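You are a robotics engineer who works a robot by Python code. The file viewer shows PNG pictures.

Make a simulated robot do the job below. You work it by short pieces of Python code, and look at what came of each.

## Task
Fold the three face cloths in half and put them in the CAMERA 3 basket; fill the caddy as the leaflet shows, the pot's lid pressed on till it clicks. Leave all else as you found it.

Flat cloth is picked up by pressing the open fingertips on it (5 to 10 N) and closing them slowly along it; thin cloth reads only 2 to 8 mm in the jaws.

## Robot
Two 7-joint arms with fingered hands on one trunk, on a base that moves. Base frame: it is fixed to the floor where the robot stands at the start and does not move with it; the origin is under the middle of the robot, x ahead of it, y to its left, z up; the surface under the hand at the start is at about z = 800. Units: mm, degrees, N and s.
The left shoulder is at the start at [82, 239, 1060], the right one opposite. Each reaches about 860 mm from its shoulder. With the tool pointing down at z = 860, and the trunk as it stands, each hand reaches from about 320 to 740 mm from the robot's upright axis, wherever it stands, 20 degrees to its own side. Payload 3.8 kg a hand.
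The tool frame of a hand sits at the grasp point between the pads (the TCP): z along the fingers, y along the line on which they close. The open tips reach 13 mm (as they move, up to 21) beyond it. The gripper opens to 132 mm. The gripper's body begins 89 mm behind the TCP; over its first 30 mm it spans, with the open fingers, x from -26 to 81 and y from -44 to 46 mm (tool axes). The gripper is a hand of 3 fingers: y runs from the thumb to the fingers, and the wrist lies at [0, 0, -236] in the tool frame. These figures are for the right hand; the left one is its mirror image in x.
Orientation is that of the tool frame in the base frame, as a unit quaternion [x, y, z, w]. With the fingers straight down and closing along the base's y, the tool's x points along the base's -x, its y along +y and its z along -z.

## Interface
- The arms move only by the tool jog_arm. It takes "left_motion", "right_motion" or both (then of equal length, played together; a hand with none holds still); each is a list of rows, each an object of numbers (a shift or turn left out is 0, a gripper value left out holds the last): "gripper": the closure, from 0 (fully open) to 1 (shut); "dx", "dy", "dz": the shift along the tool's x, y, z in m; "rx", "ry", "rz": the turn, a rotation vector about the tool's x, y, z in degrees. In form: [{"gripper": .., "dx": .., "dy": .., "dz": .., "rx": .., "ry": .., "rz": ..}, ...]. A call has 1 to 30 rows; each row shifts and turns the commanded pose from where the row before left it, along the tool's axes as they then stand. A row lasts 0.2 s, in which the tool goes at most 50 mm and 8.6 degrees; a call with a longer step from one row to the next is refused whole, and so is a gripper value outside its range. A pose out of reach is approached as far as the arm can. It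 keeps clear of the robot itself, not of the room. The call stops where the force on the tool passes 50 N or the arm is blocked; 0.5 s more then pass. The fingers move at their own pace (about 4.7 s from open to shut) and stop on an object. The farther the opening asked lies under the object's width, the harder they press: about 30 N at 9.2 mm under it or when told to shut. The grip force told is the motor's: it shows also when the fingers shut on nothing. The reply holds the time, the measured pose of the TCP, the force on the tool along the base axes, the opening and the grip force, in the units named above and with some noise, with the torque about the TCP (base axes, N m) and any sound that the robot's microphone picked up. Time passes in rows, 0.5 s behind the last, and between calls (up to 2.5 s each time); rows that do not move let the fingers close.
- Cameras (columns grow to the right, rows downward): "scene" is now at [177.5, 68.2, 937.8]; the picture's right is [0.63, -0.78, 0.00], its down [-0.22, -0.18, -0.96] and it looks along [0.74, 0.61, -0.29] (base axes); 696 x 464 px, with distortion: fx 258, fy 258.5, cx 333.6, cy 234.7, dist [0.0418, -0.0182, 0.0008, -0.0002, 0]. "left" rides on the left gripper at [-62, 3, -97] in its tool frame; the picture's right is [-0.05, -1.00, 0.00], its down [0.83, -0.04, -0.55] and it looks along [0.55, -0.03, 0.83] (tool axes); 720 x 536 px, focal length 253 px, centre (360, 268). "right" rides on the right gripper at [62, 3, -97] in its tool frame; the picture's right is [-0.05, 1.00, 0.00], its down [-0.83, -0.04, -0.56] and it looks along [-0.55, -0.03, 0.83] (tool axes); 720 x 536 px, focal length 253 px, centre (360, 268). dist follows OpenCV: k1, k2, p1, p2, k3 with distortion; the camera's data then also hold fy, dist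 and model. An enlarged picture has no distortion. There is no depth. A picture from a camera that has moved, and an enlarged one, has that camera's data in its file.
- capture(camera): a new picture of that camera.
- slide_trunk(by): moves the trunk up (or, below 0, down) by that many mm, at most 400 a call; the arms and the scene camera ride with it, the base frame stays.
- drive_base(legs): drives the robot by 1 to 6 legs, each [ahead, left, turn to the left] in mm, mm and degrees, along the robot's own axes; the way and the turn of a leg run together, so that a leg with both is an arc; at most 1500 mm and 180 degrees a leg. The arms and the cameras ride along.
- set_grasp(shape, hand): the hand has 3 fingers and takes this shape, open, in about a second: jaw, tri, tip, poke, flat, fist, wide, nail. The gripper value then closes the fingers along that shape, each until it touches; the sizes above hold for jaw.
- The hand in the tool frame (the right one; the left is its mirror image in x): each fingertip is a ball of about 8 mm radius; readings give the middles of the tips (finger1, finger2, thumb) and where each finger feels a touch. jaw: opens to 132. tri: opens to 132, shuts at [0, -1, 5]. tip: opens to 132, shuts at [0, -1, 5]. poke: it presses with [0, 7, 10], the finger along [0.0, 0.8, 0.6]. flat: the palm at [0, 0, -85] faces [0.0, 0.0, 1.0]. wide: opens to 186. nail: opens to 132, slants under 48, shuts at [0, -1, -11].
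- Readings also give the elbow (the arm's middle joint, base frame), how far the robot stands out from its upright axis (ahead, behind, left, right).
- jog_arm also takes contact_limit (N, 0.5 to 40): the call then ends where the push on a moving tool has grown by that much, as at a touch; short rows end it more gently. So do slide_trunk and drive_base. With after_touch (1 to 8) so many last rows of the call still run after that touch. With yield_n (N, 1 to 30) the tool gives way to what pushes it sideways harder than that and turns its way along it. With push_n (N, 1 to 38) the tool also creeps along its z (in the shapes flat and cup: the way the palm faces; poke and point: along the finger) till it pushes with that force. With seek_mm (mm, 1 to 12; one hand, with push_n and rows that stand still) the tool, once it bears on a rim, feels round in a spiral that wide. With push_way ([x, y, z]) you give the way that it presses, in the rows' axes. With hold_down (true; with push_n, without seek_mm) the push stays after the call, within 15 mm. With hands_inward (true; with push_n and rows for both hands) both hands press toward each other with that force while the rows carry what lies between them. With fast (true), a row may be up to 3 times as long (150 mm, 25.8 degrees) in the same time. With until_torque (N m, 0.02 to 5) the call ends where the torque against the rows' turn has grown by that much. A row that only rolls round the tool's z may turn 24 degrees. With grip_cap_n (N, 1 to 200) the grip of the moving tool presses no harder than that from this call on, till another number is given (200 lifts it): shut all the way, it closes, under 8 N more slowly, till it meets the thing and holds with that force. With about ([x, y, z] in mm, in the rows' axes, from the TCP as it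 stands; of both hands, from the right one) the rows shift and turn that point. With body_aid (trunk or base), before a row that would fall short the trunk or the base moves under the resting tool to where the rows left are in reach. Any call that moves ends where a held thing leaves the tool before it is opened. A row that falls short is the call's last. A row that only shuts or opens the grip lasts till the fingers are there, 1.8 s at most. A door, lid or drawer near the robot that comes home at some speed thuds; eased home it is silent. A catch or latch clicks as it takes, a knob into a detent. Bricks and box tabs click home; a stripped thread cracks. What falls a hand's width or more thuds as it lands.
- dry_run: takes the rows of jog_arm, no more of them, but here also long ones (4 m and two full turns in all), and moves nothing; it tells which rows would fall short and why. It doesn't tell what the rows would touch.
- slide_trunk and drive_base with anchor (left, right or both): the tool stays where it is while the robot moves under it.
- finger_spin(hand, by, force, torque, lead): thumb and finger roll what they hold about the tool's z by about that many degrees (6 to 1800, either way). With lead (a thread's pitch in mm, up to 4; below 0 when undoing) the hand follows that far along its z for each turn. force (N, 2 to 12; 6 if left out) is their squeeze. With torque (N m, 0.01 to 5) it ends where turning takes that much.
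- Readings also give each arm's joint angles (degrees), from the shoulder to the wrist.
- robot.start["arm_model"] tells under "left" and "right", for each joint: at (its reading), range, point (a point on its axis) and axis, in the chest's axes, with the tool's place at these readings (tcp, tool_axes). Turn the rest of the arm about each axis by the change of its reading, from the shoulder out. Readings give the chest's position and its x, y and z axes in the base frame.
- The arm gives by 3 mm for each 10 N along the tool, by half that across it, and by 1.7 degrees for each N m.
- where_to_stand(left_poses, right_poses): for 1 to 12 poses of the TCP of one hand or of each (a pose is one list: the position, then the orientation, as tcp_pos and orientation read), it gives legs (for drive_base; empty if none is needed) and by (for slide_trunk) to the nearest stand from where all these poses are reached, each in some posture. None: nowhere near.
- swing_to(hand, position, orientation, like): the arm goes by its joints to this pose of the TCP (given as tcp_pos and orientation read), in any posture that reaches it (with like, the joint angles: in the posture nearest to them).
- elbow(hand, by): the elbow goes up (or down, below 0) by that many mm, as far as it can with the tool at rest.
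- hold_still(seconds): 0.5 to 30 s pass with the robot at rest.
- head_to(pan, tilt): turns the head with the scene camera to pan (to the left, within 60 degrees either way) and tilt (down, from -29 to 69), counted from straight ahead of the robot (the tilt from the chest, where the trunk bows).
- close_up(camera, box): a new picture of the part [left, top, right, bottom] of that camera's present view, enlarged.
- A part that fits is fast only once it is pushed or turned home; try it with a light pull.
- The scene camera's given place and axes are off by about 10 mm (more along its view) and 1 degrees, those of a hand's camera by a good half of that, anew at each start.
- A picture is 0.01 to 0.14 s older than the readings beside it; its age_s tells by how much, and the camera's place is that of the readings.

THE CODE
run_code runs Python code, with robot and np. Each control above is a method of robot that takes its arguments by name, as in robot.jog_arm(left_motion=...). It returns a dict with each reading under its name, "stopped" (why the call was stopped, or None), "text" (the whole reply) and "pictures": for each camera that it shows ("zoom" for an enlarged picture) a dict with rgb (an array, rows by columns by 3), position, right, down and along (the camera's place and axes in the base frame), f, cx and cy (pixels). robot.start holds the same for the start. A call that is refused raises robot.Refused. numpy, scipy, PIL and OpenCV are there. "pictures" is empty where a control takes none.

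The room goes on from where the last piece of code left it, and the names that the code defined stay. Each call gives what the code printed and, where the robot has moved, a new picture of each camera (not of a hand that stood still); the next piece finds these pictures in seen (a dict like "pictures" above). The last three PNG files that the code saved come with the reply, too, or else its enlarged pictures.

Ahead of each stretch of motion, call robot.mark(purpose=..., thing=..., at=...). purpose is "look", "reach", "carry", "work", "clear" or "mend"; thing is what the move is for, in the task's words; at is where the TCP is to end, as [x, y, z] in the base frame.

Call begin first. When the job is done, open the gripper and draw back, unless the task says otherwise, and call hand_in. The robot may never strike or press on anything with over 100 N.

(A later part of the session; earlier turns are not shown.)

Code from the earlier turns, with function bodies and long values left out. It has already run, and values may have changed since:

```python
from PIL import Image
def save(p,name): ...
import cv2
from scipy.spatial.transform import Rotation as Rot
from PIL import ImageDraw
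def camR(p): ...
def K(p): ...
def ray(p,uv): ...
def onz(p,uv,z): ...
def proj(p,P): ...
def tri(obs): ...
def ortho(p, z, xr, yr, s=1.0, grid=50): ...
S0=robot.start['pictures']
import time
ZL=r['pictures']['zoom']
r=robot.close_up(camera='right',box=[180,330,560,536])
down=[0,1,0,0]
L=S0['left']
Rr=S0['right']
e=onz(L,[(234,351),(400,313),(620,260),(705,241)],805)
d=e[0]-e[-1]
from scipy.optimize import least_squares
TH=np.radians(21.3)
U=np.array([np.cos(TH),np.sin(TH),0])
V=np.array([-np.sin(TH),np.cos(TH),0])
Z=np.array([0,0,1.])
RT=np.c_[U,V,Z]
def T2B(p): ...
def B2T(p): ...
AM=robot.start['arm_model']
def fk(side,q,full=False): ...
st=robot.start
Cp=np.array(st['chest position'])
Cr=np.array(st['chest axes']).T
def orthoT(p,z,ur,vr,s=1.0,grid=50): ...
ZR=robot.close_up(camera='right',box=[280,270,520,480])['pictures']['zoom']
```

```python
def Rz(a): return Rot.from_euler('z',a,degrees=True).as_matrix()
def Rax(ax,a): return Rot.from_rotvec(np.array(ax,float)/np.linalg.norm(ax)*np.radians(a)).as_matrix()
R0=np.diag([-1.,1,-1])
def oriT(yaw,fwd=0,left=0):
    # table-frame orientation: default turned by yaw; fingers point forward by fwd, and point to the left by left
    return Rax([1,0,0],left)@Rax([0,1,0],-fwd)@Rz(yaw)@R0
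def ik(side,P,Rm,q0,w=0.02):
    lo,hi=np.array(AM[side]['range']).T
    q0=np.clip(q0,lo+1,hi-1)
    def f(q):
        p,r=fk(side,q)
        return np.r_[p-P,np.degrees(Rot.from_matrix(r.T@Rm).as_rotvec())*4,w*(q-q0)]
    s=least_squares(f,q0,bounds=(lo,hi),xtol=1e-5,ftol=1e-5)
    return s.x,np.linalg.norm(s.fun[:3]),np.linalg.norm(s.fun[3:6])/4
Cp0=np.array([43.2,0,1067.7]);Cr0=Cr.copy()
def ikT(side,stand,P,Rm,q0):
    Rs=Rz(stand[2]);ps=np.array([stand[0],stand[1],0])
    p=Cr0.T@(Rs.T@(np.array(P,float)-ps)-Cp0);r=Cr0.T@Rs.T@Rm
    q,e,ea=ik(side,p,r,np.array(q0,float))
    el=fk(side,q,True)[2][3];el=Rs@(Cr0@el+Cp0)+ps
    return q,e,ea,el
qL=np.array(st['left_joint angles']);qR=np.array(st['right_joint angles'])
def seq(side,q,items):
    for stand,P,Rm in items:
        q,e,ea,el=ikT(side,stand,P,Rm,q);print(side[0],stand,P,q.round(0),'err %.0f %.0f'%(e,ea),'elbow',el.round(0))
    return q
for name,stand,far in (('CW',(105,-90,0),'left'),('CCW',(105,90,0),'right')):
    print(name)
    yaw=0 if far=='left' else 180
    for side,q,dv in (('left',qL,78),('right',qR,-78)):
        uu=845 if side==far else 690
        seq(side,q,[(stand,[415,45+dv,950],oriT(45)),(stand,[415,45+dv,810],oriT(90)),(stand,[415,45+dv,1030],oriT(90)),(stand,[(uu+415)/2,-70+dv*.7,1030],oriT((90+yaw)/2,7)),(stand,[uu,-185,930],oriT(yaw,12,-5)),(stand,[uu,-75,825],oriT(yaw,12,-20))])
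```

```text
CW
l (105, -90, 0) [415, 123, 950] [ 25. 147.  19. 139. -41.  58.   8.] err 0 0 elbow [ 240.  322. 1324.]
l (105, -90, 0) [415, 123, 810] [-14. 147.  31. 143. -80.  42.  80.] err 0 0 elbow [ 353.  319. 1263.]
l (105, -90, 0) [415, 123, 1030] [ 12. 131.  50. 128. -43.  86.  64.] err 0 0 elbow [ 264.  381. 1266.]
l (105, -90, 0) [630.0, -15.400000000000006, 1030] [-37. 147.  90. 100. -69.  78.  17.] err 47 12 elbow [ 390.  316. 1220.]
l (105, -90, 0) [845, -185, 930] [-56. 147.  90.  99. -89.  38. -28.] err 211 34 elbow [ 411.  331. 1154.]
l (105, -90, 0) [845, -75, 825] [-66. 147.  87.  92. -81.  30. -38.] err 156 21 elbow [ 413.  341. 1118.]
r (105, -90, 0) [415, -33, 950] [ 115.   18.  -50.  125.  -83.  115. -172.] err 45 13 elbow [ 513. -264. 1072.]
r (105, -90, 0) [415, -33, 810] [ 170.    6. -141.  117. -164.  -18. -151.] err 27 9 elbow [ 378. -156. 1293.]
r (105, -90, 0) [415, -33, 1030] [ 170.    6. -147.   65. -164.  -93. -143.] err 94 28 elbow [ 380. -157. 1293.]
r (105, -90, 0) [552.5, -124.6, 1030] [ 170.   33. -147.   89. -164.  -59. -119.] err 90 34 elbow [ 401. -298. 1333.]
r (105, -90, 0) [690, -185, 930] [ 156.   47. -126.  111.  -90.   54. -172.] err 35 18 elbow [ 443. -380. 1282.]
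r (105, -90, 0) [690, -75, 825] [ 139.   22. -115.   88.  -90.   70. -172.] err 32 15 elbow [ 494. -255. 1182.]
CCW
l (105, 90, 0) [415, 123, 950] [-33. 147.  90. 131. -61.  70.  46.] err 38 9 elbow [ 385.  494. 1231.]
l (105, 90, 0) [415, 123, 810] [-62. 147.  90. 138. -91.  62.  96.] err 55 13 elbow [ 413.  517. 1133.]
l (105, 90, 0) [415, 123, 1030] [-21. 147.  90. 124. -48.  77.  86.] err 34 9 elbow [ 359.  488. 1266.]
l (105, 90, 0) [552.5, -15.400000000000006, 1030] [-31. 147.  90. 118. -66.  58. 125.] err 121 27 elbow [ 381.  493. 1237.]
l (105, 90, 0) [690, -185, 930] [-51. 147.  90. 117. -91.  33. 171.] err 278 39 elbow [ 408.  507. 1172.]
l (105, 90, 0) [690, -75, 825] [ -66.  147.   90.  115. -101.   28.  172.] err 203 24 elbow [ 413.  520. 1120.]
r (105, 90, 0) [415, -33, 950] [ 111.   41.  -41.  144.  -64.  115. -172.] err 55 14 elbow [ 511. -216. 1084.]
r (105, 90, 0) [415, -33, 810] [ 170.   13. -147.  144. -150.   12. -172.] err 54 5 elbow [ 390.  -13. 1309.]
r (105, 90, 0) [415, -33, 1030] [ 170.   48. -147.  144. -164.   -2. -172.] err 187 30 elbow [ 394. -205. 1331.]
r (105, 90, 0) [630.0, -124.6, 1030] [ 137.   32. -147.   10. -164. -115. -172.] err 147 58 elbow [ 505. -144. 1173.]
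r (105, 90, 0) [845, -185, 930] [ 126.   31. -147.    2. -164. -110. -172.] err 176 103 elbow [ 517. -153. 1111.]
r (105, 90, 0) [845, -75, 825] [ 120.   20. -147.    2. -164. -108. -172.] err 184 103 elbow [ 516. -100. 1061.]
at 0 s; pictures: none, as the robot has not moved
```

```python
ARM={s:dict(ax=np.array([np.array(a)/np.linalg.norm(a) for a in AM[s]['axis']]),pt=np.array(AM[s]['point']),at=np.array(AM[s]['at']),lo=np.array(AM[s]['range'])[:,0],hi=np.array(AM[s]['range'])[:,1],tcp=np.array(AM[s]['tcp']),R=Rot.from_matrix(np.array(AM[s]['tool_axes']).T).as_matrix()) for s in AM}
def rod(a,t):
    Kx=np.array([[0,-a[2],a[1]],[a[2],0,-a[0]],[-a[1],a[0],0]]);return np.eye(3)+np.sin(t)*Kx+(1-np.cos(t))*Kx@Kx
def fkj(side,q):
    m=ARM[side];R=np.eye(3);t=np.zeros(3);pts=np.zeros((7,3));axs=np.zeros((7,3));dq=np.radians(q-m['at'])
    for i in range(7):
        p=m['pt'][i];pts[i]=R@p+t;axs[i]=R@m['ax'][i]
        Ri=rod(m['ax'][i],dq[i]);t=R@(p-Ri@p)+t;R=R@Ri
    P=R@m['tcp']+t
    J=np.vstack([np.cross(axs,P-pts).T,axs.T*200])
    return P,R@m['R'],pts,J
def logR(R): return cv2.Rodrigues(R)[0].ravel()
def ik2(side,P,Rm,q,it=60,center=0.0):
    m=ARM[side];q=np.clip(np.array(q,float),m['lo'],m['hi']);mid=(m['lo']+m['hi'])/2;half=(m['hi']-m['lo'])/2
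    for k in range(it):
        p,r,pts,J=fkj(side,q);e=np.r_[P-p,logR(Rm@r.T)*200]
        n=np.linalg.norm(e)
        if n<0.05 and (center==0 or k>it-10): break
        if n>80:e=e*80/n
        free=np.ones(7,bool)
        for _ in range(3):
            Jf=J*free;Ji=Jf.T@np.linalg.inv(Jf@Jf.T+np.eye(6)*(15**2 if n>5 else 3**2))
            d=np.degrees(Ji@e)
            if center and k<it-10:
                x=(q-mid)/half;g=-center*np.sign(x)*np.abs(x)**5*free;d=d+(np.eye(7)-np.linalg.pinv(Jf)@Jf)@g
            hit=((q+d<m['lo'])&(q<=m['lo']+1e-6))|((q+d>m['hi'])&(q>=m['hi']-1e-6))
            if not (hit&free).any():break
            free&=~hit
        q=np.clip(q+d,m['lo'],m['hi'])
    p,r,pts,J=fkj(side,q)
    return q,np.linalg.norm(P-p),np.degrees(np.linalg.norm(logR(Rm@r.T))),pts
def toChest(stand,P,Rm):
    Rs=Rz(stand[2]);ps=np.array([stand[0],stand[1],0])
    return Cr0.T@(Rs.T@(np.array(P,float)-ps)-Cp0),Cr0.T@Rs.T@Rm
def fromChest(stand,p): return (p@Cr0.T+Cp0)@Rz(stand[2]).T+np.array([stand[0],stand[1],0])
def margin(side,q): m=ARM[side];return min((q-m['lo']).min(),(m['hi']-q).min())
rng=np.random.default_rng(0)
def allik(side,stand,P,Rm,n=30):
    p,r=toChest(stand,P,Rm);m=ARM[side];out=[]
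    for i in range(n):
        q,e,ea,pts=ik2(side,p,r,rng.uniform(m['lo'],m['hi']),it=90,center=15)
        if e<1 and ea<.5 and not any(np.abs(q-o[0]).max()<25 for o in out): out.append((q,fromChest(stand,pts[3])))
    out.sort(key=lambda o:-margin(side,o[0]));return out
def show(side,stand,P,Rm,k=5):
    print(side,stand,P)
    for q,el in allik(side,stand,P,Rm)[:k]: print('   ',q.round(0),'m %.0f'%margin(side,q),'elb',el.round(0))
t=time.time()
for side,dv in (('left',78),('right',-78)):
    for yaw in (90,-90): print('yaw',yaw);show(side,(50,45,0),[415,45+dv,810],oriT(yaw))
for yaw in (0,180):
    print('yaw',yaw)
    show('left',(105,-90,0),[845,-75,825],oriT(yaw,15,-20));show('right',(105,-90,0),[690,-75,825],oriT(yaw,15,-20))
    show('left',(105,90,0),[690,-75,825],oriT(yaw,15,-20));show('right',(105,90,0),[845,-75,825],oriT(yaw,15,-20))
print(time.time()-t)
```

```text
yaw 90
left (50, 45, 0) [415, 123, 810]
    [115.  56. -85. 130.  89. -79. -81.] m 14 elb [ 432.  415. 1106.]
    [117.  56. -87. 130. -91.  77.  99.] m 14 elb [ 432.  414. 1114.]
yaw -90
left (50, 45, 0) [415, 123, 810]
    [115.  56. -86. 130.  89. -78.  99.] m 14 elb [ 432.  415. 1108.]
    [117.  56. -87. 130. -91.  77. -81.] m 14 elb [ 432.  414. 1114.]
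yaw 90
right (50, 45, 0) [415, -33, 810]
    [115.  56. -85. 130.  89. -78. -81.] m 14 elb [ 432. -325. 1107.]
    [116.  56. -87. 130. -91.  77.  99.] m 14 elb [ 432. -324. 1113.]
yaw -90
right (50, 45, 0) [415, -33, 810]
    [115.  56. -85. 130.  89. -79.  99.] m 14 elb [ 432. -326. 1106.]
    [116.  56. -87. 130. -91.  77. -81.] m 14 elb [ 432. -324. 1114.]
yaw 0
left (105, -90, 0) [845, -75, 825]
    [112.  28. -73.  37. -84.  64. -57.] m 35 elb [ 518.  140. 1054.]
    [108.  26. -59.  37.  82. -69. 123.] m 35 elb [ 516.  137. 1035.]
    [100.   7.  13.  37.  15. -86. 108.] m 29 elb [498.  72. 985.]
    [121.  -6. 103.  37. 115.  75. -97.] m 17 elb [ 485.    2. 1054.]
    [115.  -7.  86.  37. -50. -80.  86.] m 16 elb [ 485.    6. 1033.]
right (105, -90, 0) [690, -75, 825]
    [125.  21. -94.  69.  84. -90. -18.] m 25 elb [ 512. -263. 1109.]
    [127.  21. -97.  69. -94.  87. 162.] m 10 elb [ 510. -260. 1118.]
    [ 87. -23.   9.  68. 136. 114. 102.] m 0 elb [ 394. -127.  909.]
    [  86.  -21.    6.   68.  -41. -115.  -77.] m 0 elb [ 398. -134.  907.]
left (105, 90, 0) [690, -75, 825]
    [117.  22. -81.  70. -98.  61. -11.] m 45 elb [ 516.  278. 1071.]
    [ 88.  -2. -22.  69.  27. -95. 145.] m 20 elb [452. 208. 913.]
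    [108.  19. -66.  70.  69. -71. 166.] m 6 elb [ 511.  278. 1023.]
right (105, 90, 0) [845, -75, 825]
    [118.  28. -93.  36. -99.  80. 124.] m 34 elb [ 519. -130. 1077.]
    [113.  27. -77.  36.  66. -84. -58.] m 31 elb [ 518. -133. 1059.]
    [100.  10.   2.  35. -12. -96. -79.] m 19 elb [501. -81. 989.]
    [108.  -4.  57.  36. -65. -85. -93.] m 19 elb [ 488.  -23. 1007.]
    [116.  -7.  86.  36.  90.  76.  85.] m 16 elb [ 485.   -6. 1035.]
yaw 180
left (105, -90, 0) [845, -75, 825]
    [113.  29. -79.  37. -78.  62. 123.] m 35 elb [ 519.  139. 1061.]
    [105.  24. -49.  37.  73. -72. -58.] m 35 elb [ 515.  132. 1024.]
    [101.   5.  20.  36.   8. -87. -74.] m 28 elb [496.  63. 986.]
    [113.  -6.  77.  37. -43. -81. -92.] m 17 elb [ 485.   10. 1024.]
right (105, -90, 0) [690, -75, 825]
    [128.  21. -99.  69. -92.  86. -18.] m 29 elb [ 509. -258. 1124.]
    [  86.  -21.    6.   68.  -41. -115.  103.] m 0 elb [ 398. -134.  907.]
    [ 87. -23.   9.  68. 136. 114. -78.] m 0 elb [ 394. -127.  909.]
left (105, 90, 0) [690, -75, 825]
    [106.  18. -62.  70.  66. -74. -15.] m 41 elb [ 509.  275. 1009.]
    [ 143.   15. -126.   70.  -48.   32.  157.] m 15 elb [ 481.  217. 1187.]
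    [ 102.   15.  -54.   70. -121.   79.  162.] m 10 elb [502. 269. 987.]
right (105, 90, 0) [845, -75, 825]
    [118.  28. -94.  36. -98.  79. -56.] m 34 elb [ 519. -130. 1079.]
    [111.  27. -71.  36.  61. -86. 121.] m 29 elb [ 518. -134. 1052.]
    [111.  -6.  69.  36. -75. -82.  86.] m 17 elb [ 486.  -14. 1017.]
    [116.  -7.  86.  36.  90.  76. -95.] m 16 elb [ 485.   -5. 1035.]
7.742488861083984
at 0 s; pictures: none, as the robot has not moved
```

```python
from scipy.spatial.transform import Slerp
from scipy.interpolate import PchipInterpolator
S=dict(robot.start)
def upd(r):
    global S
    if 'left_tcp_pos' in r and 'right_tcp_pos' in r: S=r
    else: S={**S,**r}
    return r
def poseB(side,r=None):
    r=r or S;return np.array(r[side+'_tcp_pos'],float),Rot.from_quat(r[side+'_orientation']).as_matrix()
def poseT(side,r=None):
    p,R=poseB(side,r);return B2T(p),RT.T@R
def standT(r=None):
    x,y,h=(r or S)['robot x, y, heading'];p=B2T([x,y,0]);return (p[0],p[1],h-np.degrees(TH))
def rows_from(p,R,poses,grip=None):
    out=[]
    for i,(p2,R2) in enumerate(poses):
        d=R.T@(np.array(p2,float)-p)/1000;rv=np.degrees(Rot.from_matrix(R.T@R2).as_rotvec())
        row=dict(dx=float(d[0]),dy=float(d[1]),dz=float(d[2]),rx=float(rv[0]),ry=float(rv[1]),rz=float(rv[2]))
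        if grip is not None:
            g=grip[i] if hasattr(grip,'__len__') else grip
            if g is not None: row['gripper']=float(np.clip(g,0,1))
        out.append(row);p,R=np.array(p2,float),R2
    return out
def virt(stand,P,Rm):
    # pose given in the table frame for a robot at 'stand' -> same pose relative to the robot where it stands now
    c=standT();A=Rz(c[2]-stand[2])
    return A@(np.array(P,float)-np.array([stand[0],stand[1],0]))+np.array([c[0],c[1],0]),A@Rm
def dry(stand,Lp=None,Rp=None):
    kw={}
    for s,ps in (('left',Lp),('right',Rp)):
        if ps: kw[s+'_motion']=rows_from(*poseT(s),[virt(stand,*x) if stand else x for x in ps])
    return robot.dry_run(**kw)
def clothpath(c,half=78,fwd=15,lean=(-10,10),vend=-75,uc=768):
    Lp=[];Rp=[]
    def add(cen,yaw,f,k):
        a=Rz(yaw)@np.array([half,0,0])
        Lp.append((np.array(cen)+a,oriT(yaw,f,lean[0]*k)));Rp.append((np.array(cen)-a,oriT(yaw+180,f,lean[1]*k)))
    add([c[0],c[1],900],90,0,0);add([c[0],c[1],808],90,0,0);add([c[0],c[1],1030],90,0,0)
    add([(c[0]+uc)/2,(c[1]-185)/2,1030],45,fwd/2,.5);add([uc,-185,1000],0,fwd,1);add([uc,-185,925],0,fwd,1);add([uc,vend,825],0,fwd,1)
    return Lp,Rp
Lp,Rp=clothpath((415,45))
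r=dry((100,-40,-10),Lp,Rp);print(r.keys());print(r['text'])
```

```text
dict_keys(['stopped', 'text', 'left hand would fall short', 'left fingertips at the last pose, as now bent (base frame)', 'right fingertips at the last pose, as now bent (base frame)', 'pictures'])
left hand would fall short: row 1, 2, 3, 4, 5, 6, 7 (row 1: joint 4 at its end (1 is at the shoulder); short by 16.0 mm and 8.0 degrees; another posture of the arm reaches the last pose; with body_aid the robot looks for a place from which the rows are in reach)
left fingertips at the last pose, as now bent (base frame): [[741.0, 168.0, 810.0], [718.0, 163.0, 804.0], [754.0, 21.0, 834.0]]
right fingertips at the last pose, as now bent (base frame): [[612.0, -2.0, 811.0], [589.0, -5.0, 805.0], [575.0, 141.0, 835.0]]
at 0 s; pictures: scene
```

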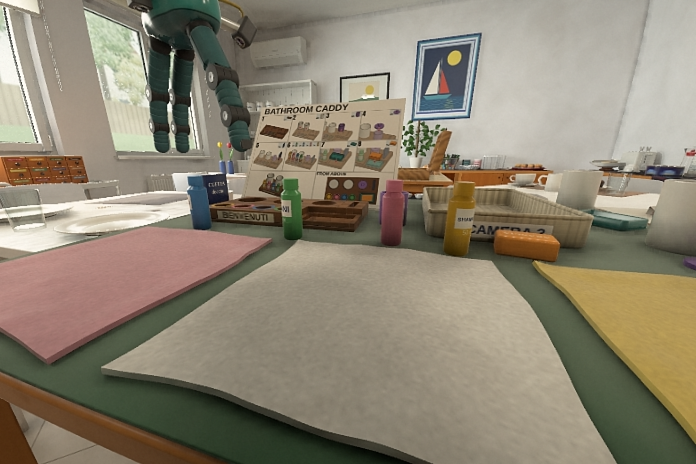

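```python
def segd(a,b,c,d):
    A=a+(b-a)*np.linspace(0,1,14)[:,None];B=c+(d-c)*np.linspace(0,1,14)[:,None]
    return np.linalg.norm(A[:,None]-B[None],axis=2).min()
def track(side,stand,poses,q,center=3):
    out=[]
    for P,Rm in poses:
        p,r=toChest(stand,P,Rm);q,e,ea,pts=ik2(side,p,r,q,it=40,center=center)
        out.append((q,e+ea*3,fromChest(stand,pts),np.array(P,float),Rm))
    return out
def gap(l,r):
    def segs(o): return [(o[2][3],o[2][5]),(o[2][5],o[3]-o[4][:,2]*100)]
    return min(segd(*a,*b) for a in segs(l) for b in segs(r))
QL=np.array([117,56,-87,130,-91,77,99.]);QR=np.array([116,56,-87,130,-91,77,-81.])
for stand in [(100,0,0),(100,-60,0),(100,-120,0),(100,0,-15),(100,-60,-15),(100,30,-15),(100,0,-25),(100,60,-25)]:
  for fwd in (8,15):
    Lp,Rp=clothpath((415,45),fwd=fwd)
    a=track('left',stand,Lp,QL);b=track('right',stand,Rp,QR)
    print(stand,fwd,'L',[int(margin('left',o[0])) if o[1]<1 else -int(o[1]) for o in a],'R',[int(margin('right',o[0])) if o[1]<1 else -int(o[1]) for o in b],'gap',[int(gap(x,y)) for x,y in zip(a,b)])
```

```text
(100, 0, 0) 8 L [1, 0, 12, 20, -374, -188, -75] R [11, 11, 21, 23, 30, 38, 47] gap [155, 155, 155, 168, 8, 103, 135]
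(100, 0, 0) 15 L [1, 0, 12, 21, -189, -213, -39] R [11, 11, 21, 24, 34, 42, 46] gap [155, 155, 155, 168, 70, 50, 127]
(100, -60, 0) 8 L [-2, -7, 9, 14, -159, -198, -43] R [21, 20, 22, 24, 31, 38, 46] gap [155, 154, 155, 168, 86, 52, 118]
(100, -60, 0) 15 L [-2, -7, 9, 16, -277, -265, -7] R [21, 20, 22, 25, 35, 42, 49] gap [155, 154, 155, 168, 12, 4, 123]
(100, -120, 0) 8 L [-4, -9, 6, 12, -275, -351, -22] R [31, 31, 22, 25, 32, 38, 46] gap [156, 156, 155, 168, 22, 45, 98]
(100, -120, 0) 15 L [-4, -9, 6, 14, -50, -36, -6] R [31, 31, 22, 26, 35, 42, 48] gap [156, 156, 155, 168, 118, 119, 102]
(100, 0, -15) 8 L [-40, -45, 3, 11, -302, -72, 28] R [24, 24, 22, 25, 30, 37, 46] gap [146, 145, 155, 168, 27, 141, 150]
(100, 0, -15) 15 L [-40, -45, 3, 12, -48, -34, -28] R [24, 24, 22, 27, 36, 43, 50] gap [146, 145, 155, 168, 142, 124, 122]
(100, -60, -15) 8 L [-27, -32, 7, 0, -377, -378, -132] R [32, 33, 22, 26, 31, 38, 42] gap [153, 153, 155, 168, 159, 159, 144]
(100, -60, -15) 15 L [-27, -32, 7, 1, -353, -369, -118] R [32, 33, 22, 27, 36, 43, 46] gap [153, 153, 155, 168, 159, 159, 143]
(100, 30, -15) 8 L [-29, -33, 5, 13, -244, -97, -3] R [20, 20, 22, 25, 29, 37, 46] gap [142, 140, 155, 168, 13, 117, 142]
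(100, 30, -15) 15 L [-29, -33, 5, 14, -194, -47, -17] R [20, 20, 22, 26, 36, 43, 51] gap [142, 140, 155, 168, 43, 143, 127]
(100, 0, -25) 8 L [-48, -52, 4, 5, -314, -317, -86] R [31, 32, 22, 25, 28, 35, 33] gap [142, 143, 155, 168, 159, 159, 150]
(100, 0, -25) 15 L [-48, -52, 4, 6, -298, -298, -74] R [31, 32, 22, 27, 35, 42, 39] gap [142, 143, 155, 168, 159, 159, 149]
(100, 60, -25) 8 L [-50, -55, 1, 11, -267, -72, 42] R [26, 25, 22, 25, 27, 35, 42] gap [131, 130, 155, 168, 9, 120, 159]
(100, 60, -25) 15 L [-50, -55, 1, 12, -30, -11, -42] R [26, 25, 22, 27, 35, 42, 47] gap [131, 130, 155, 168, 149, 144, 129]
at 0 s; pictures: none, as the robot has not moved
```

```python
s0=standT();print(s0)
for z in (810,1035):
    show('left',s0,[493,45,z],oriT(0),3);show('right',s0,[337,45,z],oriT(180),3)
sl=(100,-115,-21.3)
for v,z in ((-170,985),(-190,925),(-75,825)):
    show('left',sl,[845,v,z],oriT(0,15,-10),2);show('right',sl,[690,v,z],oriT(180,15,10),2)
print('cabinet',B2T(onz(L,[(262,381),(440,350),(715,293)],0)))
orthoT(L,800,(230,620),(-150,520),1.5).save('a.png')
orthoT(Rr,800,(230,620),(-150,520),1.5).save('b.png')
orthoT(S0['scene'],815,(230,620),(-150,520),1.5).save('c.png')
```

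```text
(np.float64(-0.5590147365513293), np.float64(0.217950738283787), np.float64(-21.400000000000002))
left (np.float64(-0.5590147365513293), np.float64(0.217950738283787), np.float64(-21.400000000000002)) [493, 45, 810]
    [104.  79. -80. 122. -89.  79.  -2.] m 22 elb [ 454.  336. 1104.]
    [-39. 144.  56. 113. -73.  58. -10.] m 3 elb [ 420.  294. 1196.]
    [-35. 146.  51. 113. 109. -55. 169.] m 1 elb [ 417.  285. 1207.]
right (np.float64(-0.5590147365513293), np.float64(0.217950738283787), np.float64(-21.400000000000002)) [337, 45, 810]
    [128.  11. -87.  98. -84.  76.   2.] m 34 elb [ 320. -245. 1116.]
    [ 153.    7. -109.   98.  122.  -49.  172.] m 0 elb [ 279. -185. 1229.]
left (np.float64(-0.5590147365513293), np.float64(0.217950738283787), np.float64(-21.400000000000002)) [493, 45, 1035]
    [136.  82. -79. 111. -63. 100.  -8.] m 15 elb [ 428.  330. 1207.]
    [-13. 141.  60. 101. -51.  88. -20.] m 6 elb [ 368.  317. 1264.]
    [ -9. 142.  55. 101. 131. -86. 158.] m 5 elb [ 361.  313. 1273.]
right (np.float64(-0.5590147365513293), np.float64(0.217950738283787), np.float64(-21.400000000000002)) [337, 45, 1035]
    [148.  18. -71.  88. -61.  93.  -6.] m 22 elb [ 280. -247. 1242.]
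    [155.  20. -79.  89. 126. -86. 169.] m 3 elb [ 259. -244. 1275.]
left (100, -115, -21.3) [845, -170, 985]
    [125.  57. -81.  59. -84.  81. -36.] m 34 elb [ 581.   84. 1161.]
    [115.  53. -58.  59.  80. -91. 143.] m 24 elb [ 590.   78. 1118.]
right (100, -115, -21.3) [690, -170, 985]
    [134.  21. -77.  60. -80.  79. -41.] m 36 elb [ 407. -406. 1169.]
    [130.  20. -68.  60.  92. -84. 139.] m 31 elb [ 413. -407. 1147.]
left (100, -115, -21.3) [845, -190, 925]
    [120.  54. -81.  61. -87.  76. -33.] m 39 elb [ 588.   75. 1130.]
    [116.  53. -72.  61.  87. -80. 147.] m 25 elb [ 590.   75. 1113.]
right (100, -115, -21.3) [690, -190, 925]
    [127.  24. -79.  66. -84.  74. -40.] m 41 elb [ 410. -433. 1136.]
    [122.  23. -69.  66.  87. -80. 141.] m 31 elb [ 414. -434. 1110.]
left (100, -115, -21.3) [845, -75, 825]
    [104.  69. -77.  76. -91.  66. -36.] m 49 elb [ 575.  176. 1084.]
    [ 89.  64. -51.  75.  75. -78. 142.] m 30 elb [ 573.  176. 1028.]
right (100, -115, -21.3) [690, -75, 825]
    [123.   3. -83.  50. -89.  67. -36.] m 26 elb [ 421. -327. 1079.]
    [117.   2. -70.  50.  77. -74. 143.] m 25 elb [ 419. -328. 1049.]
cabinet [[ -821.4  1362.      0. ]
 [ -876.    135.      0. ]
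 [ -866.  -1315.4     0. ]]
at 0 s; pictures: a.png, b.png, c.png
```

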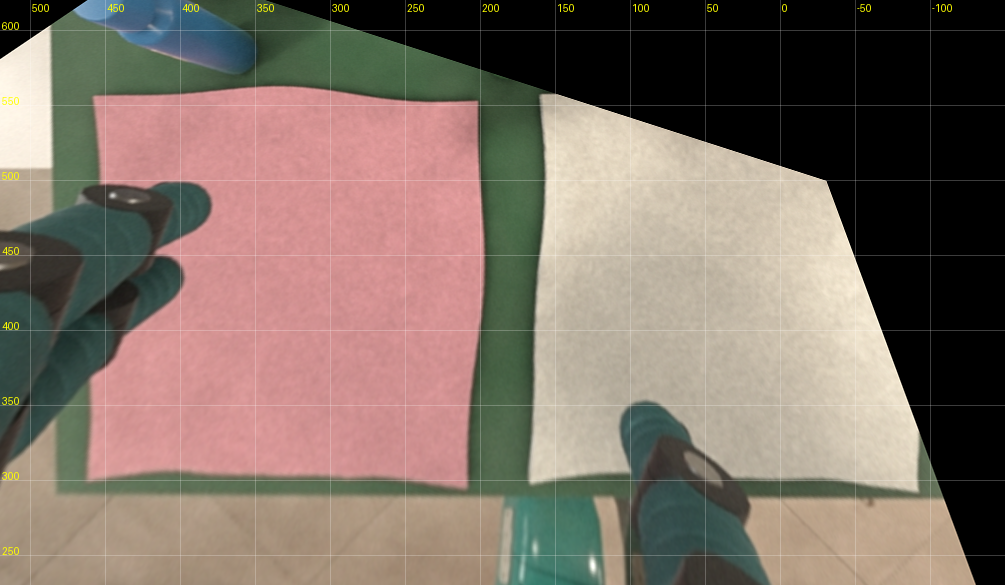

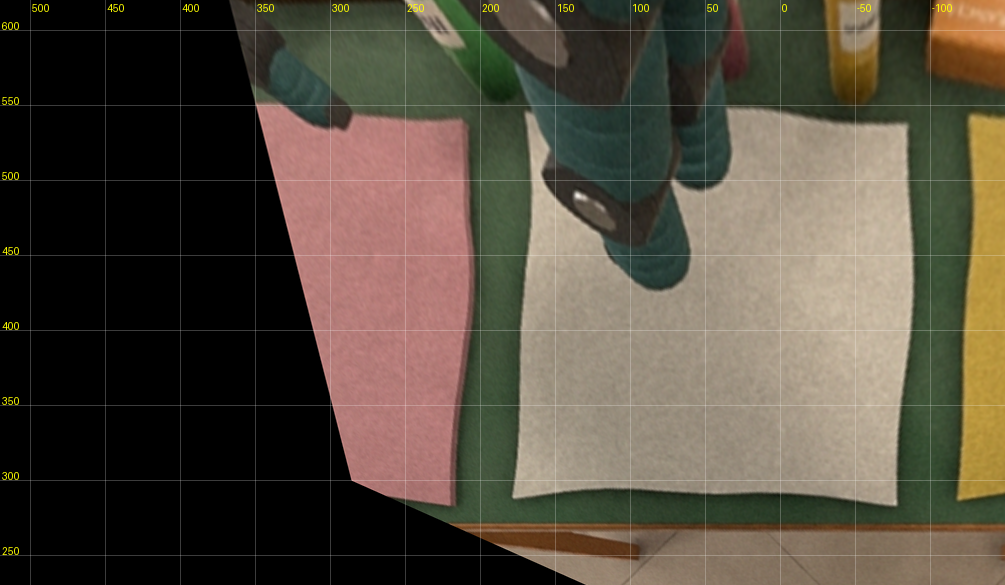

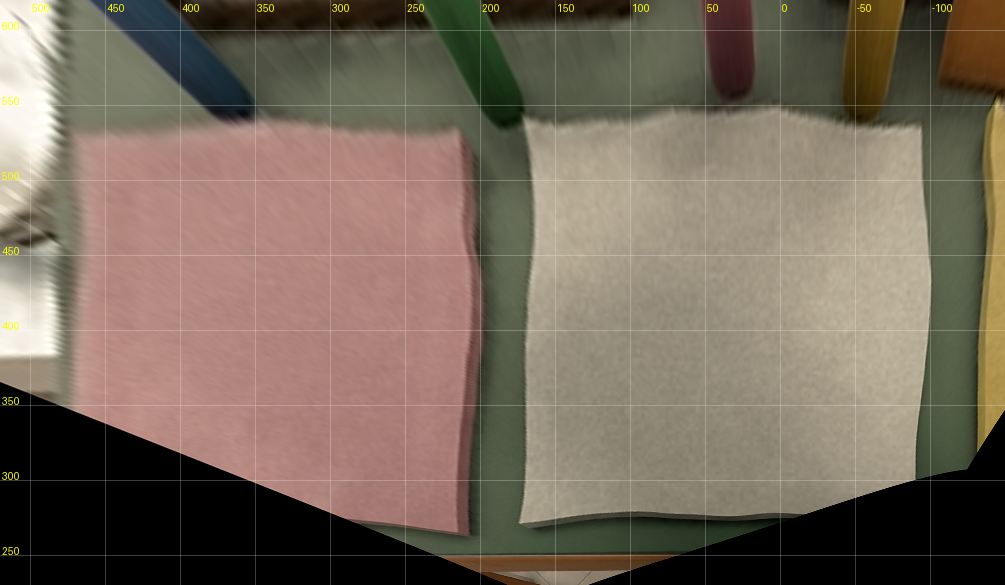

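```python
def simswing(side,q0,q1,stand=None,n=11):
    stand=stand or standT()
    for t in np.linspace(0,1,n):
        q=np.array(q0)*(1-t)+np.array(q1)*t;p,r,pts,J=fkj(side,q)
        print(round(t,1),fromChest(stand,p).round(0),'z',(Rz(stand[2])@Cr0@r[:,2]*100).round(0),'elb',fromChest(stand,pts[3]).round(0))
p,r=toChest(s0,[497,42,920],oriT(0))
for q0 in ([110,80,-80,120,-85,85,-3],[120,82,-85,120,-80,85,-3]):
    q1,e,ea,_=ik2('left',p,r,q0);print(q1,e)
simswing('left',qL,q1)
```

```text
[116.8  81.4 -74.9 118.8 -75.4  89.6  -4.5] 4.237343929144515e-05
[122.7  82.  -82.4 118.9 -74.1  86.6  -5.3] 0.004168445233013284
0.0 [461. 230. 940.] z [   0.   -0. -100.] elb [ 263.  449. 1232.]
0.1 [467. 218. 933.] z [  -1.   -6. -100.] elb [ 278.  456. 1211.]
0.2 [473. 202. 926.] z [  -3.  -10. -100.] elb [ 295.  459. 1191.]
0.3 [478. 185. 920.] z [ -4. -13. -99.] elb [ 314.  456. 1174.]
0.4 [483. 165. 915.] z [ -6. -14. -99.] elb [ 335.  449. 1160.]
0.5 [487. 144. 912.] z [ -7. -15. -99.] elb [ 356.  438. 1151.]
0.6 [489. 122. 910.] z [ -8. -14. -99.] elb [ 377.  423. 1145.]
0.7 [492. 100. 910.] z [ -8. -12. -99.] elb [ 396.  405. 1144.]
0.8 [493.  80. 912.] z [ -6.  -9. -99.] elb [ 414.  384. 1147.]
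0.9 [495.  60. 915.] z [  -4.   -5. -100.] elb [ 429.  361. 1154.]
1.0 [497.  42. 920.] z [   0.    0. -100.] elb [ 441.  336. 1166.]
at 0 s; pictures: none, as the robot has not moved
```

```python
def quatB(RTab): return Rot.from_matrix(RT@RTab).as_quat().tolist()
def mark(purpose,thing,atT): robot.mark(purpose=purpose,thing=thing,at=[round(float(x),1) for x in T2B(atT)])
def brief(r=None):
    r=r or S
    print('t',r.get('time_s'),'stopped',r.get('stopped'),'stand',np.array(standT(r)),'chest',r['chest position'])
    for s in ('left','right'):
        p,R=poseT(s,r);print(' ',s,p,'x',(R[:,0]*100).round(0),'z',(R[:,2]*100).round(1),'open',r[s+'_opening'],'grip',r[s+'_grip_force'],'F',B2T(r[s+'_ft_force']),'q',np.array(r[s+'_joint angles']).round(0))
def extra(r):
    skip=('time_s','left_tcp_pos','left_orientation','left_ft_force','left_torque','left_opening','left_grip_force','left_shape','left_fingertips','left_joint angles','left_elbow','right_tcp_pos','right_orientation','right_ft_force','right_torque','right_opening','right_grip_force','right_shape','right_fingertips','right_joint angles','right_elbow','trunk travel left (down, up)','robot x, y, heading','stands out','chest position','chest axes','head pan, tilt','pictures','text','stopped')
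    e={k:v for k,v in r.items() if k not in skip}
    if e: print('  extra',e)
def spline(start,wps,n=None,step=32,astep=7.0,ease=True):
    # smooth path through waypoints [(pos,R)], returns n poses
    P=np.array([start[0]]+[np.array(w[0],float) for w in wps]);Rs=Rot.from_matrix([start[1]]+[w[1] for w in wps])
    seg=np.maximum(np.linalg.norm(np.diff(P,axis=0),axis=1)/step,np.degrees((Rs[:-1].inv()*Rs[1:]).magnitude())/astep)+1e-3
    T=np.r_[0,np.cumsum(seg)]
    if n is None: n=max(1,int(np.ceil(T[-1]*(1.18 if ease else 1))))
    s=np.arange(1,n+1)/n
    if ease and n>3: s=s-0.15*np.sin(2*np.pi*s)/(2*np.pi)*1.0
    t=np.clip(s*T[-1],0,T[-1]);f=PchipInterpolator(T,P) if len(P)>2 else (lambda t:P[0]+(P[1]-P[0])*(t/T[-1])[:,None])
    return list(zip(f(t),Slerp(T,Rs)(t).as_matrix()))
def jog(Lp=None,Rp=None,gl=None,gr=None,quiet=False,**kw):
    a={}
    if Lp: a['left_motion']=rows_from(*poseT('left'),Lp,gl)
    if Rp: a['right_motion']=rows_from(*poseT('right'),Rp,gr)
    r=upd(robot.jog_arm(**a,**kw))
    if not quiet: brief(r)
    extra(r);return r
mark('reach','white face cloth',[497,42,920])
r=upd(robot.swing_to(hand='left',position=T2B([497,42,920]).tolist(),orientation=quatB(oriT(0)),like=[117,81,-75,119,-75,90,-4.5]));brief();extra(r)
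path=spline(poseT('right'),[([310,-20,985],oriT(-100)),([337,42,920],oriT(180))],astep=8.3,ease=False)
print(len(path))
print(dry(None,None,path)['text'])
```

```text
t 2.4 stopped None stand [ -0.6   0.2 -21.4] chest [42.5, 0.0, 1068.0]
  left [497.1  42.1 920.7] x [-100.   -0.    0.] z [  -0.2   -0.2 -100. ] open 132.0 grip 0.0 F [ 0.3 -0.  -0.3] q [114.  81. -72. 118. -76.  91.  -4.]
  right [ 288.7  -85.4 1042.9] x [-93.  36.  -0.] z [   0.1    0.4 -100. ] open 132.0 grip 0.0 F [-0.1 -0.4  0. ] q [ 132.   36.  -54.  114.  -63.  104. -156.]
20
every row is in reach
right fingertips at the last pose, as now bent (base frame): [[337.0, 97.0, 915.0], [314.0, 88.0, 915.0], [272.0, 231.0, 916.0]]
at 2 s; pictures: scene, left
```

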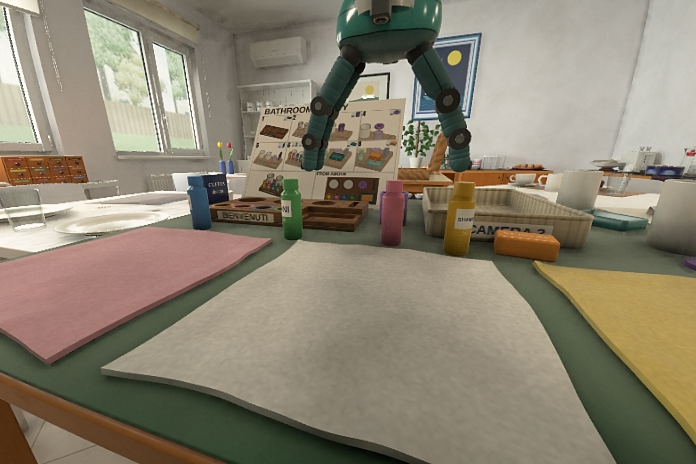

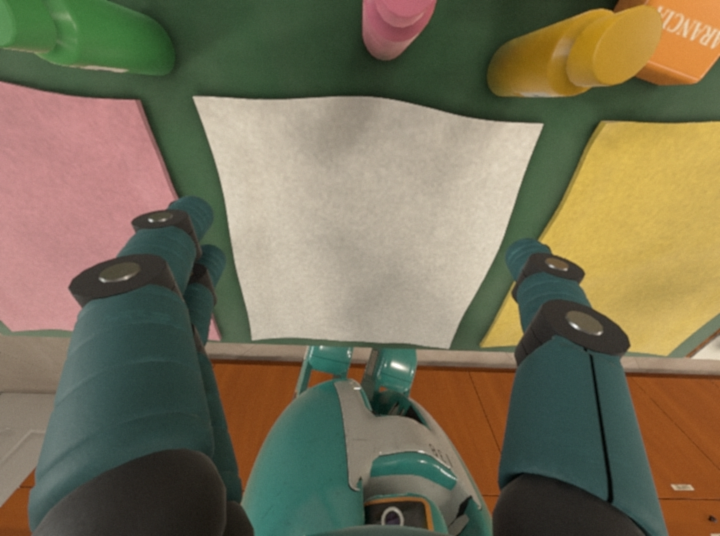

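```python
LOG=[('start',dict(robot.start),S0)]
def keep(name,pics=None):
    LOG.append((name,dict(S),dict(pics or seen)));return LOG[-1][2]
P1=keep('p1');L1=P1['left']
def zoom(cam,box,name=None):
    p=robot.close_up(camera=cam,box=[int(b) for b in box])['pictures']['zoom']
    if name: save(p,name)
    return p
for a,b,c in [((453,294),(252,340),(595,46)),((705,241),(449,348),(363,151)),((419,7),(192,96),None),((363,41),(140,99),(609,235)),((418,306),(218,341),(641,17))]:
    X,e=tri([(L,a),(L1,b)]);print(B2T(X),e, None if c is None else (B2T(tri([(L1,b),(Rr,c)])[0]),tri([(L1,b),(Rr,c)])[1]))
print(B2T(tri([(L1,(544,123)),(Rr,(414,298))])[0]),B2T(tri([(L1,(601,121)),(Rr,(396,307))])[0]))
orthoT(L1,805,(230,640),(-400,480),1.2).save('a.png')
```

```text
[306.2 168.4 807.9] [0.3, 0.3] (array([289.8, 178.4, 796.6]), [3.0, 3.0])
[303.7 -77.9 811.2] [2.4, 2.4] (array([285.5, -81.5, 794.3]), [5.0, 5.0])
[555.8 162.6 809.8] [0.3, 0.3] None
[551.9 201.6 805.6] [0.1, 0.1] (array([550.6, 220.8, 784.5]), [3.3, 3.3])
[300.9 211.1 807.6] [0.3, 0.3] (array([284.2, 222.7, 794.4]), [1.1, 1.1])
[549.9 -94.  788.3] [ 553.  -130.9  794.7]
at 2 s; pictures: a.png
```

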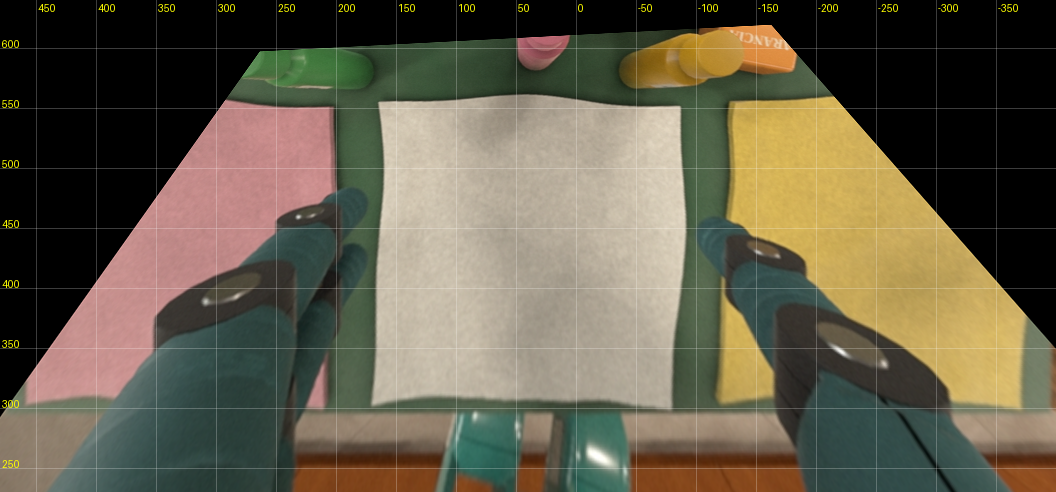

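```python
Rp=spline(poseT('right'),[([325,-20,975],oriT(-100)),([346,43,870],oriT(180))],n=22)
Lp=spline(poseT('left'),[([502,41,870],oriT(0))],n=22)
print(max(np.linalg.norm([r['rx'],r['ry'],r['rz']]) for r in rows_from(*poseT('right'),Rp)))
d=dry(None,Lp,Rp);print(d['text'])
if 'every row' in d['text']:
    mark('reach','white face cloth',[346,43,870])
    r=jog(Lp,Rp,0.55,0.55);print(r['left_fingertips'],r['right_fingertips'])
```

```text
8.293010097774237
every row is in reach
left fingertips at the last pose, as now bent (base frame): [[437.0, 294.0, 864.0], [415.0, 285.0, 864.0], [480.0, 151.0, 865.0]]
right fingertips at the last pose, as now bent (base frame): [[345.0, 101.0, 865.0], [322.0, 92.0, 865.0], [279.0, 236.0, 866.0]]
t 7.2 stopped None stand [ -0.6   0.2 -21.4] chest [42.7, -0.2, 1067.2]
  left [501.9  41.2 869.5] x [-100.   -0.   -1.] z [   0.7    0.3 -100. ] open 58.8 grip 0.1 F [-0.   0.2  0.2] q [109.  80. -74. 120. -82.  86.  -4.]
  right [346.   42.7 869.5] x [100.   0.  -0.] z [  -0.3   -0.4 -100. ] open 59.4 grip 0.0 F [-0.2 -0.3  0.1] q [141.  14. -90.  97. -70.  72.  -3.]
  extra {"left joints allow a turn about the tool's z of": [160.0, -170.0], "right joints allow a turn about the tool's z of": [200.0, -170.0]}
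[[-12.7, 37.9, 5.1], [11.5, 38.0, 5.1], [-0.2, -38.8, 3.6]] [[11.6, 37.1, 5.0], [-11.8, 36.5, 5.4], [0.1, -38.4, 3.4]]
at 7 s; pictures: scene, right, left
```

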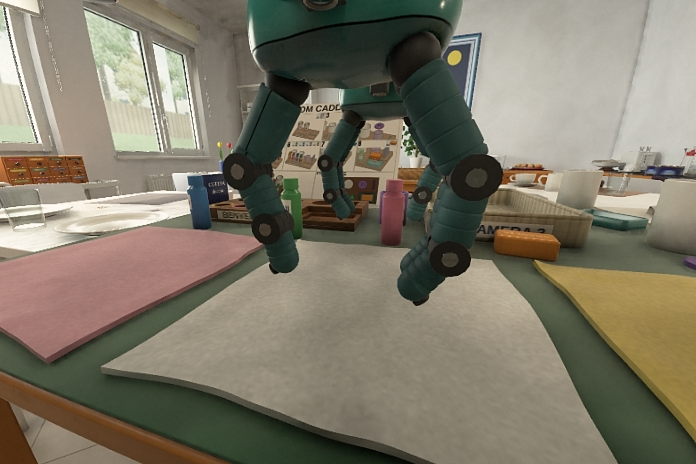

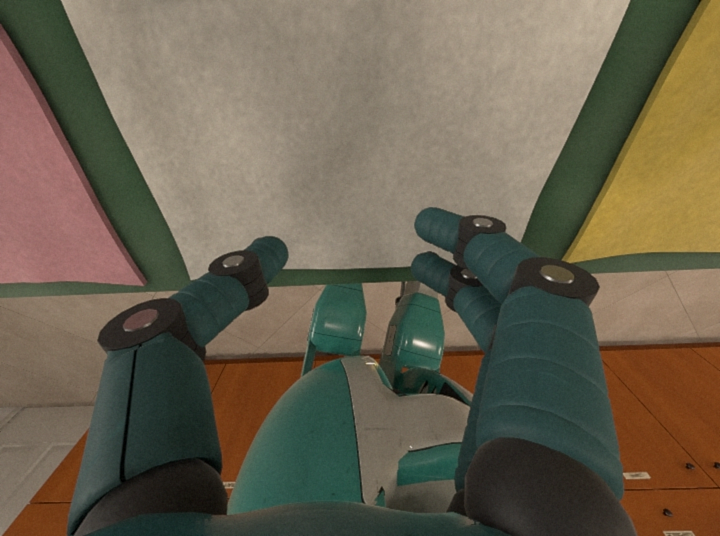

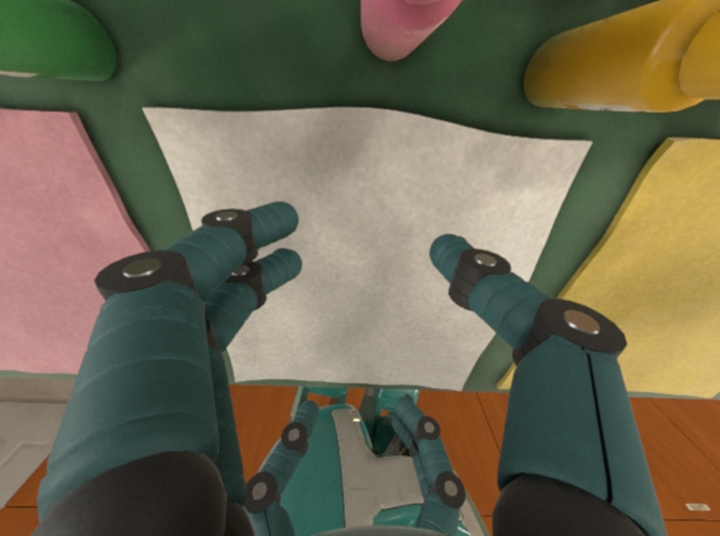

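```python
P2=keep('p2')
def tipsB(side,r=None):
    r=r or S;p,R=poseB(side,r);return np.array(r[side+'_fingertips'])@R.T+p
def overlay(p,pts,rad=8,col=(255,0,0)):
    im=p['rgb'].copy()
    for X in np.array(pts).reshape(-1,3):
        v=X-np.array(p['position']);v/=np.linalg.norm(v);a=np.cross(v,[0.3,0.5,0.8]);a/=np.linalg.norm(a);b=np.cross(v,a)
        t=np.linspace(0,2*np.pi,40);c=proj(p,X+rad*(np.outer(np.cos(t),a)+np.outer(np.sin(t),b)))
        cv2.polylines(im,[np.round(c*16).astype(np.int32)],True,col,1,cv2.LINE_AA,4)
    return im
zl=zoom('left',[230,160,530,340]);save(overlay(zl,tipsB('left')),'a.png')
zr=zoom('right',[210,160,510,340]);save(overlay(zr,tipsB('right')),'b.png')
zs=zoom('scene',[240,160,480,320]);save(overlay(zs,np.r_[tipsB('left'),tipsB('right')]),'c.png')
```

```text
at 7 s; pictures: a.png, b.png, c.png
```

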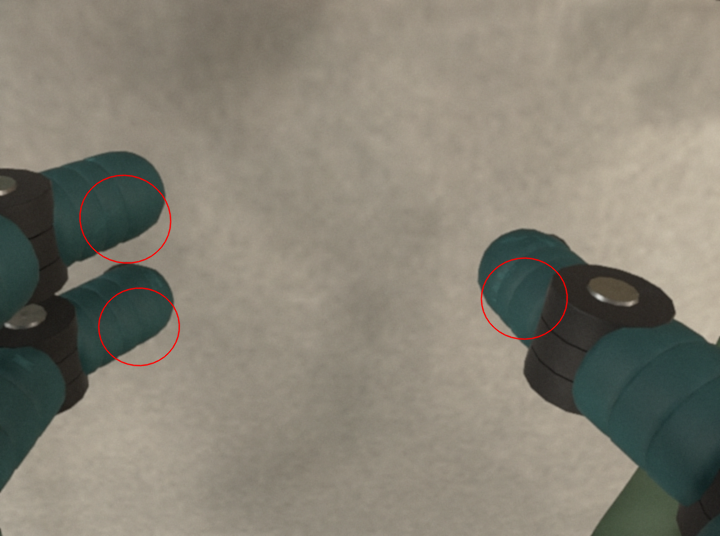

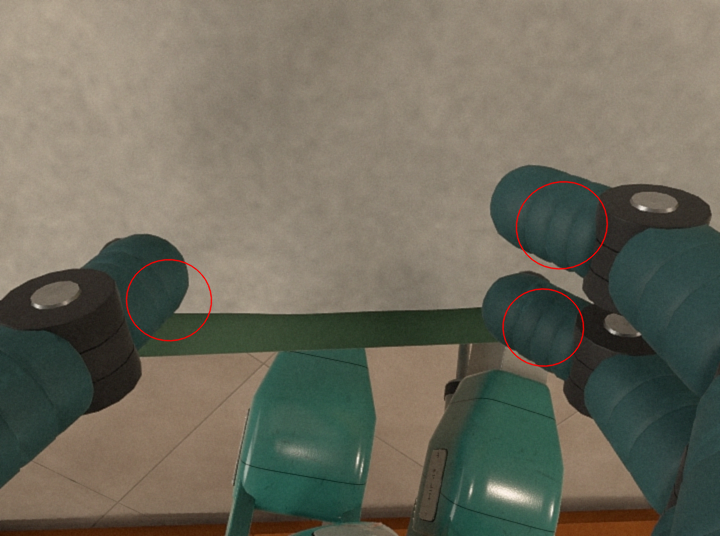

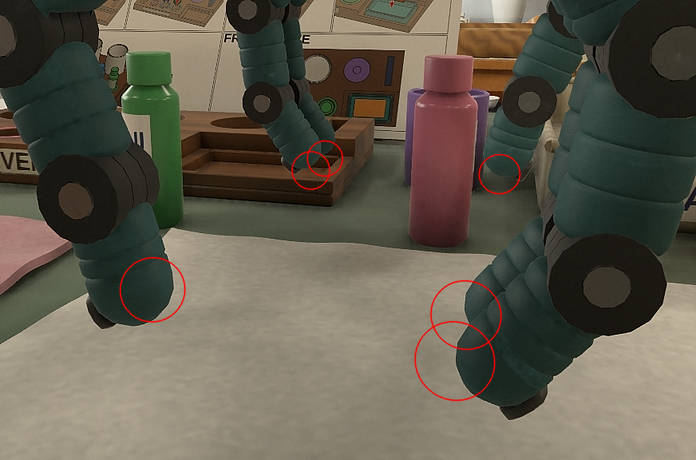

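```python
# first correction of the hand cameras: pure shift that puts the fingertips where they are seen
def shift_for(p,X,uv):
    v=ray(p,uv);o=np.array(p['position']);d=[]
    for x,vv in zip(X,v): w=x-o;d.append(w-vv*(w@vv))
    return camR(p)@np.mean(d,axis=0)
CORR={'left':(np.zeros(3),shift_for(zl,tipsB('left'),[(120,197),(132,305),(523,272)])),'right':(np.zeros(3),shift_for(zr,tipsB('right'),[(536,209),(524,312),(146,276)])),'scene':(np.zeros(3),np.zeros(3))}
print(CORR)
TIPOBS=[('left',zl,tipsB('left'),[(120,197),(132,305),(523,272)]),('right',zr,tipsB('right'),[(536,209),(524,312),(146,276)])]
def cor(p,cam,C=None):
    dr,dt=(C or CORR)[cam];R=camR(p).T;R2=R@Rot.from_rotvec(np.radians(dr)).as_matrix()
    q=dict(p);q['position']=np.array(p['position'])+R@dt;q['right'],q['down'],q['along']=R2.T;return q
def edges(p,z,us,vr,mode):
    for u in us:
        vs=np.arange(vr[0],vr[1],0.5);uv=proj(p,T2B(np.c_[np.full(len(vs),u),vs,np.full(len(vs),z)])).astype(np.float32)
        c=cv2.remap(p['rgb'],uv[None,:,0],uv[None,:,1],cv2.INTER_LINEAR)[0].astype(float)
        m=(c[:,0]-c[:,1])>-3
        m&=c[:,0]>60
        ch=np.where(m[1:]!=m[:-1])[0];print(u,[(float(vs[i]),'+' if m[i+1] else '-') for i in ch])
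print('right');edges(cor(P2['right'],'right'),806,[310,330,346,380,420],(-120,200),0)
print('left');edges(cor(P2['left'],'left'),806,[480,502,530,545],(-120,200),0)
print('left1');edges(cor(L1,'left'),806,[320,346,420,502,545],(-120,200),0)
orthoT(cor(P2['right'],'right'),806,(250,600),(-150,250),1.6).save('a.png')
orthoT(cor(P2['left'],'left'),806,(250,600),(-150,250),1.6).save('b.png')
```

```text
{'left': (array([0., 0., 0.]), array([0.7, 4.5, 0.6])), 'right': (array([0., 0., 0.]), array([3.9, 3.6, 0. ])), 'scene': (array([0., 0., 0.]), array([0., 0., 0.]))}
right
310 [(-113.5, '-'), (-21.0, '+'), (95.0, '-'), (129.0, '+'), (144.0, '-'), (150.5, '+'), (175.5, '-')]
330 [(-115.0, '-'), (-77.0, '+'), (-58.0, '-'), (-52.0, '+'), (-38.0, '-'), (2.0, '+'), (174.0, '-')]
346 [(-116.0, '-'), (-78.0, '+'), (173.5, '-')]
380 [(-117.0, '-'), (-83.0, '+'), (173.0, '-')]
420 [(-119.0, '-'), (-87.5, '+'), (171.5, '-')]
left
480 [(-92.5, '+'), (-34.0, '-'), (-12.0, '+'), (90.5, '-'), (156.0, '+'), (160.5, '-'), (199.0, '+')]
502 [(-90.5, '+'), (93.5, '-'), (98.0, '+'), (160.5, '-')]
530 [(-89.5, '+'), (162.5, '-')]
545 [(-90.0, '+'), (165.0, '-')]
left1
320 [(-118.5, '-'), (-82.5, '+'), (168.5, '-')]
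346 [(-83.5, '+'), (167.0, '-')]
420 [(-92.0, '+'), (165.5, '-')]
502 [(-90.0, '+'), (160.0, '-')]
545 [(-89.0, '+'), (164.0, '-')]
at 7 s; pictures: a.png, b.png
```

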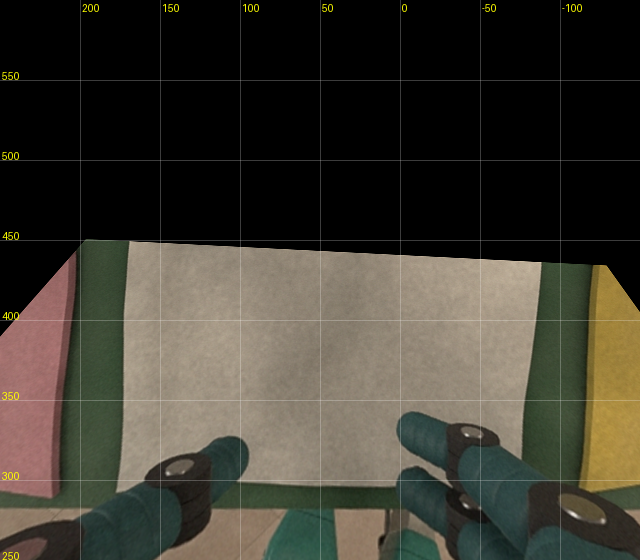

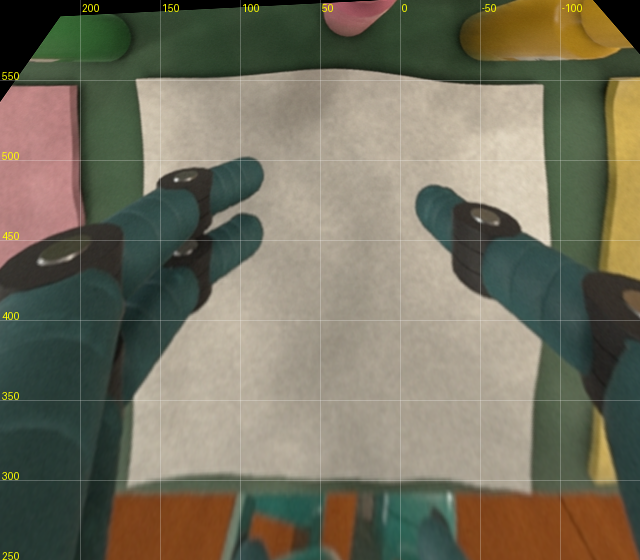

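```python
Lp=spline(poseT('left'),[([503,35.8,826],oriT(-2))],n=4)
Rp=spline(poseT('right'),[([344,46.7,826],oriT(178))],n=4)
mark('reach','white face cloth',[344,46.7,819])
r=jog(Lp,Rp,0.65,0.65)
r=upd(robot.jog_arm(left_motion=[{}]*7,right_motion=[{}]*7,push_n=7));brief();extra(r)
```

```text
t 8.4 stopped None stand [ -0.6   0.2 -21.4] chest [42.6, -0.2, 1067.3]
  left [502.7  35.3 825.9] x [-100.    3.    1.] z [  -0.6    0.1 -100. ] open 43.8 grip 0.0 F [ 0.2  0.2 -0.1] q [104.  77. -76. 118. -87.  82.  -5.]
  right [343.4  47.3 826.3] x [100.  -3.   0.] z [   0.1    0.6 -100. ] open 45.6 grip 0.1 F [-0.1 -0.2  0.3] q [138.  11. -93.  97. -74.  68.   1.]
  extra {"left joints allow a turn about the tool's z of": [160.0, -170.0], "right joints allow a turn about the tool's z of": [200.0, -170.0]}
t 10.3 stopped None stand [ -0.6   0.2 -21.4] chest [42.1, -0.4, 1067.3]
  left [502.9  35.3 816.4] x [-100.    3.    0.] z [  -0.1    0.4 -100. ] open 46.2 grip 0.0 F [0.2 1.8 7. ] q [103.  76. -76. 118. -88.  82.  -5.]
  right [343.6  47.  819.6] x [100.  -3.   0.] z [   0.2   -0.  -100. ] open 48.0 grip 0.0 F [-0.2 -1.4  6.8] q [138.  11. -94.  97. -75.  67.   1.]
  extra {'left_mean force': [-0.11, 0.89, 3.61], 'right_mean force': [0.03, -0.86, 4.63], "left joints allow a turn about the tool's z of": [160.0, -170.0], "right joints allow a turn about the tool's z of": [200.0, -170.0]}
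at 10 s; pictures: scene, right, left
```

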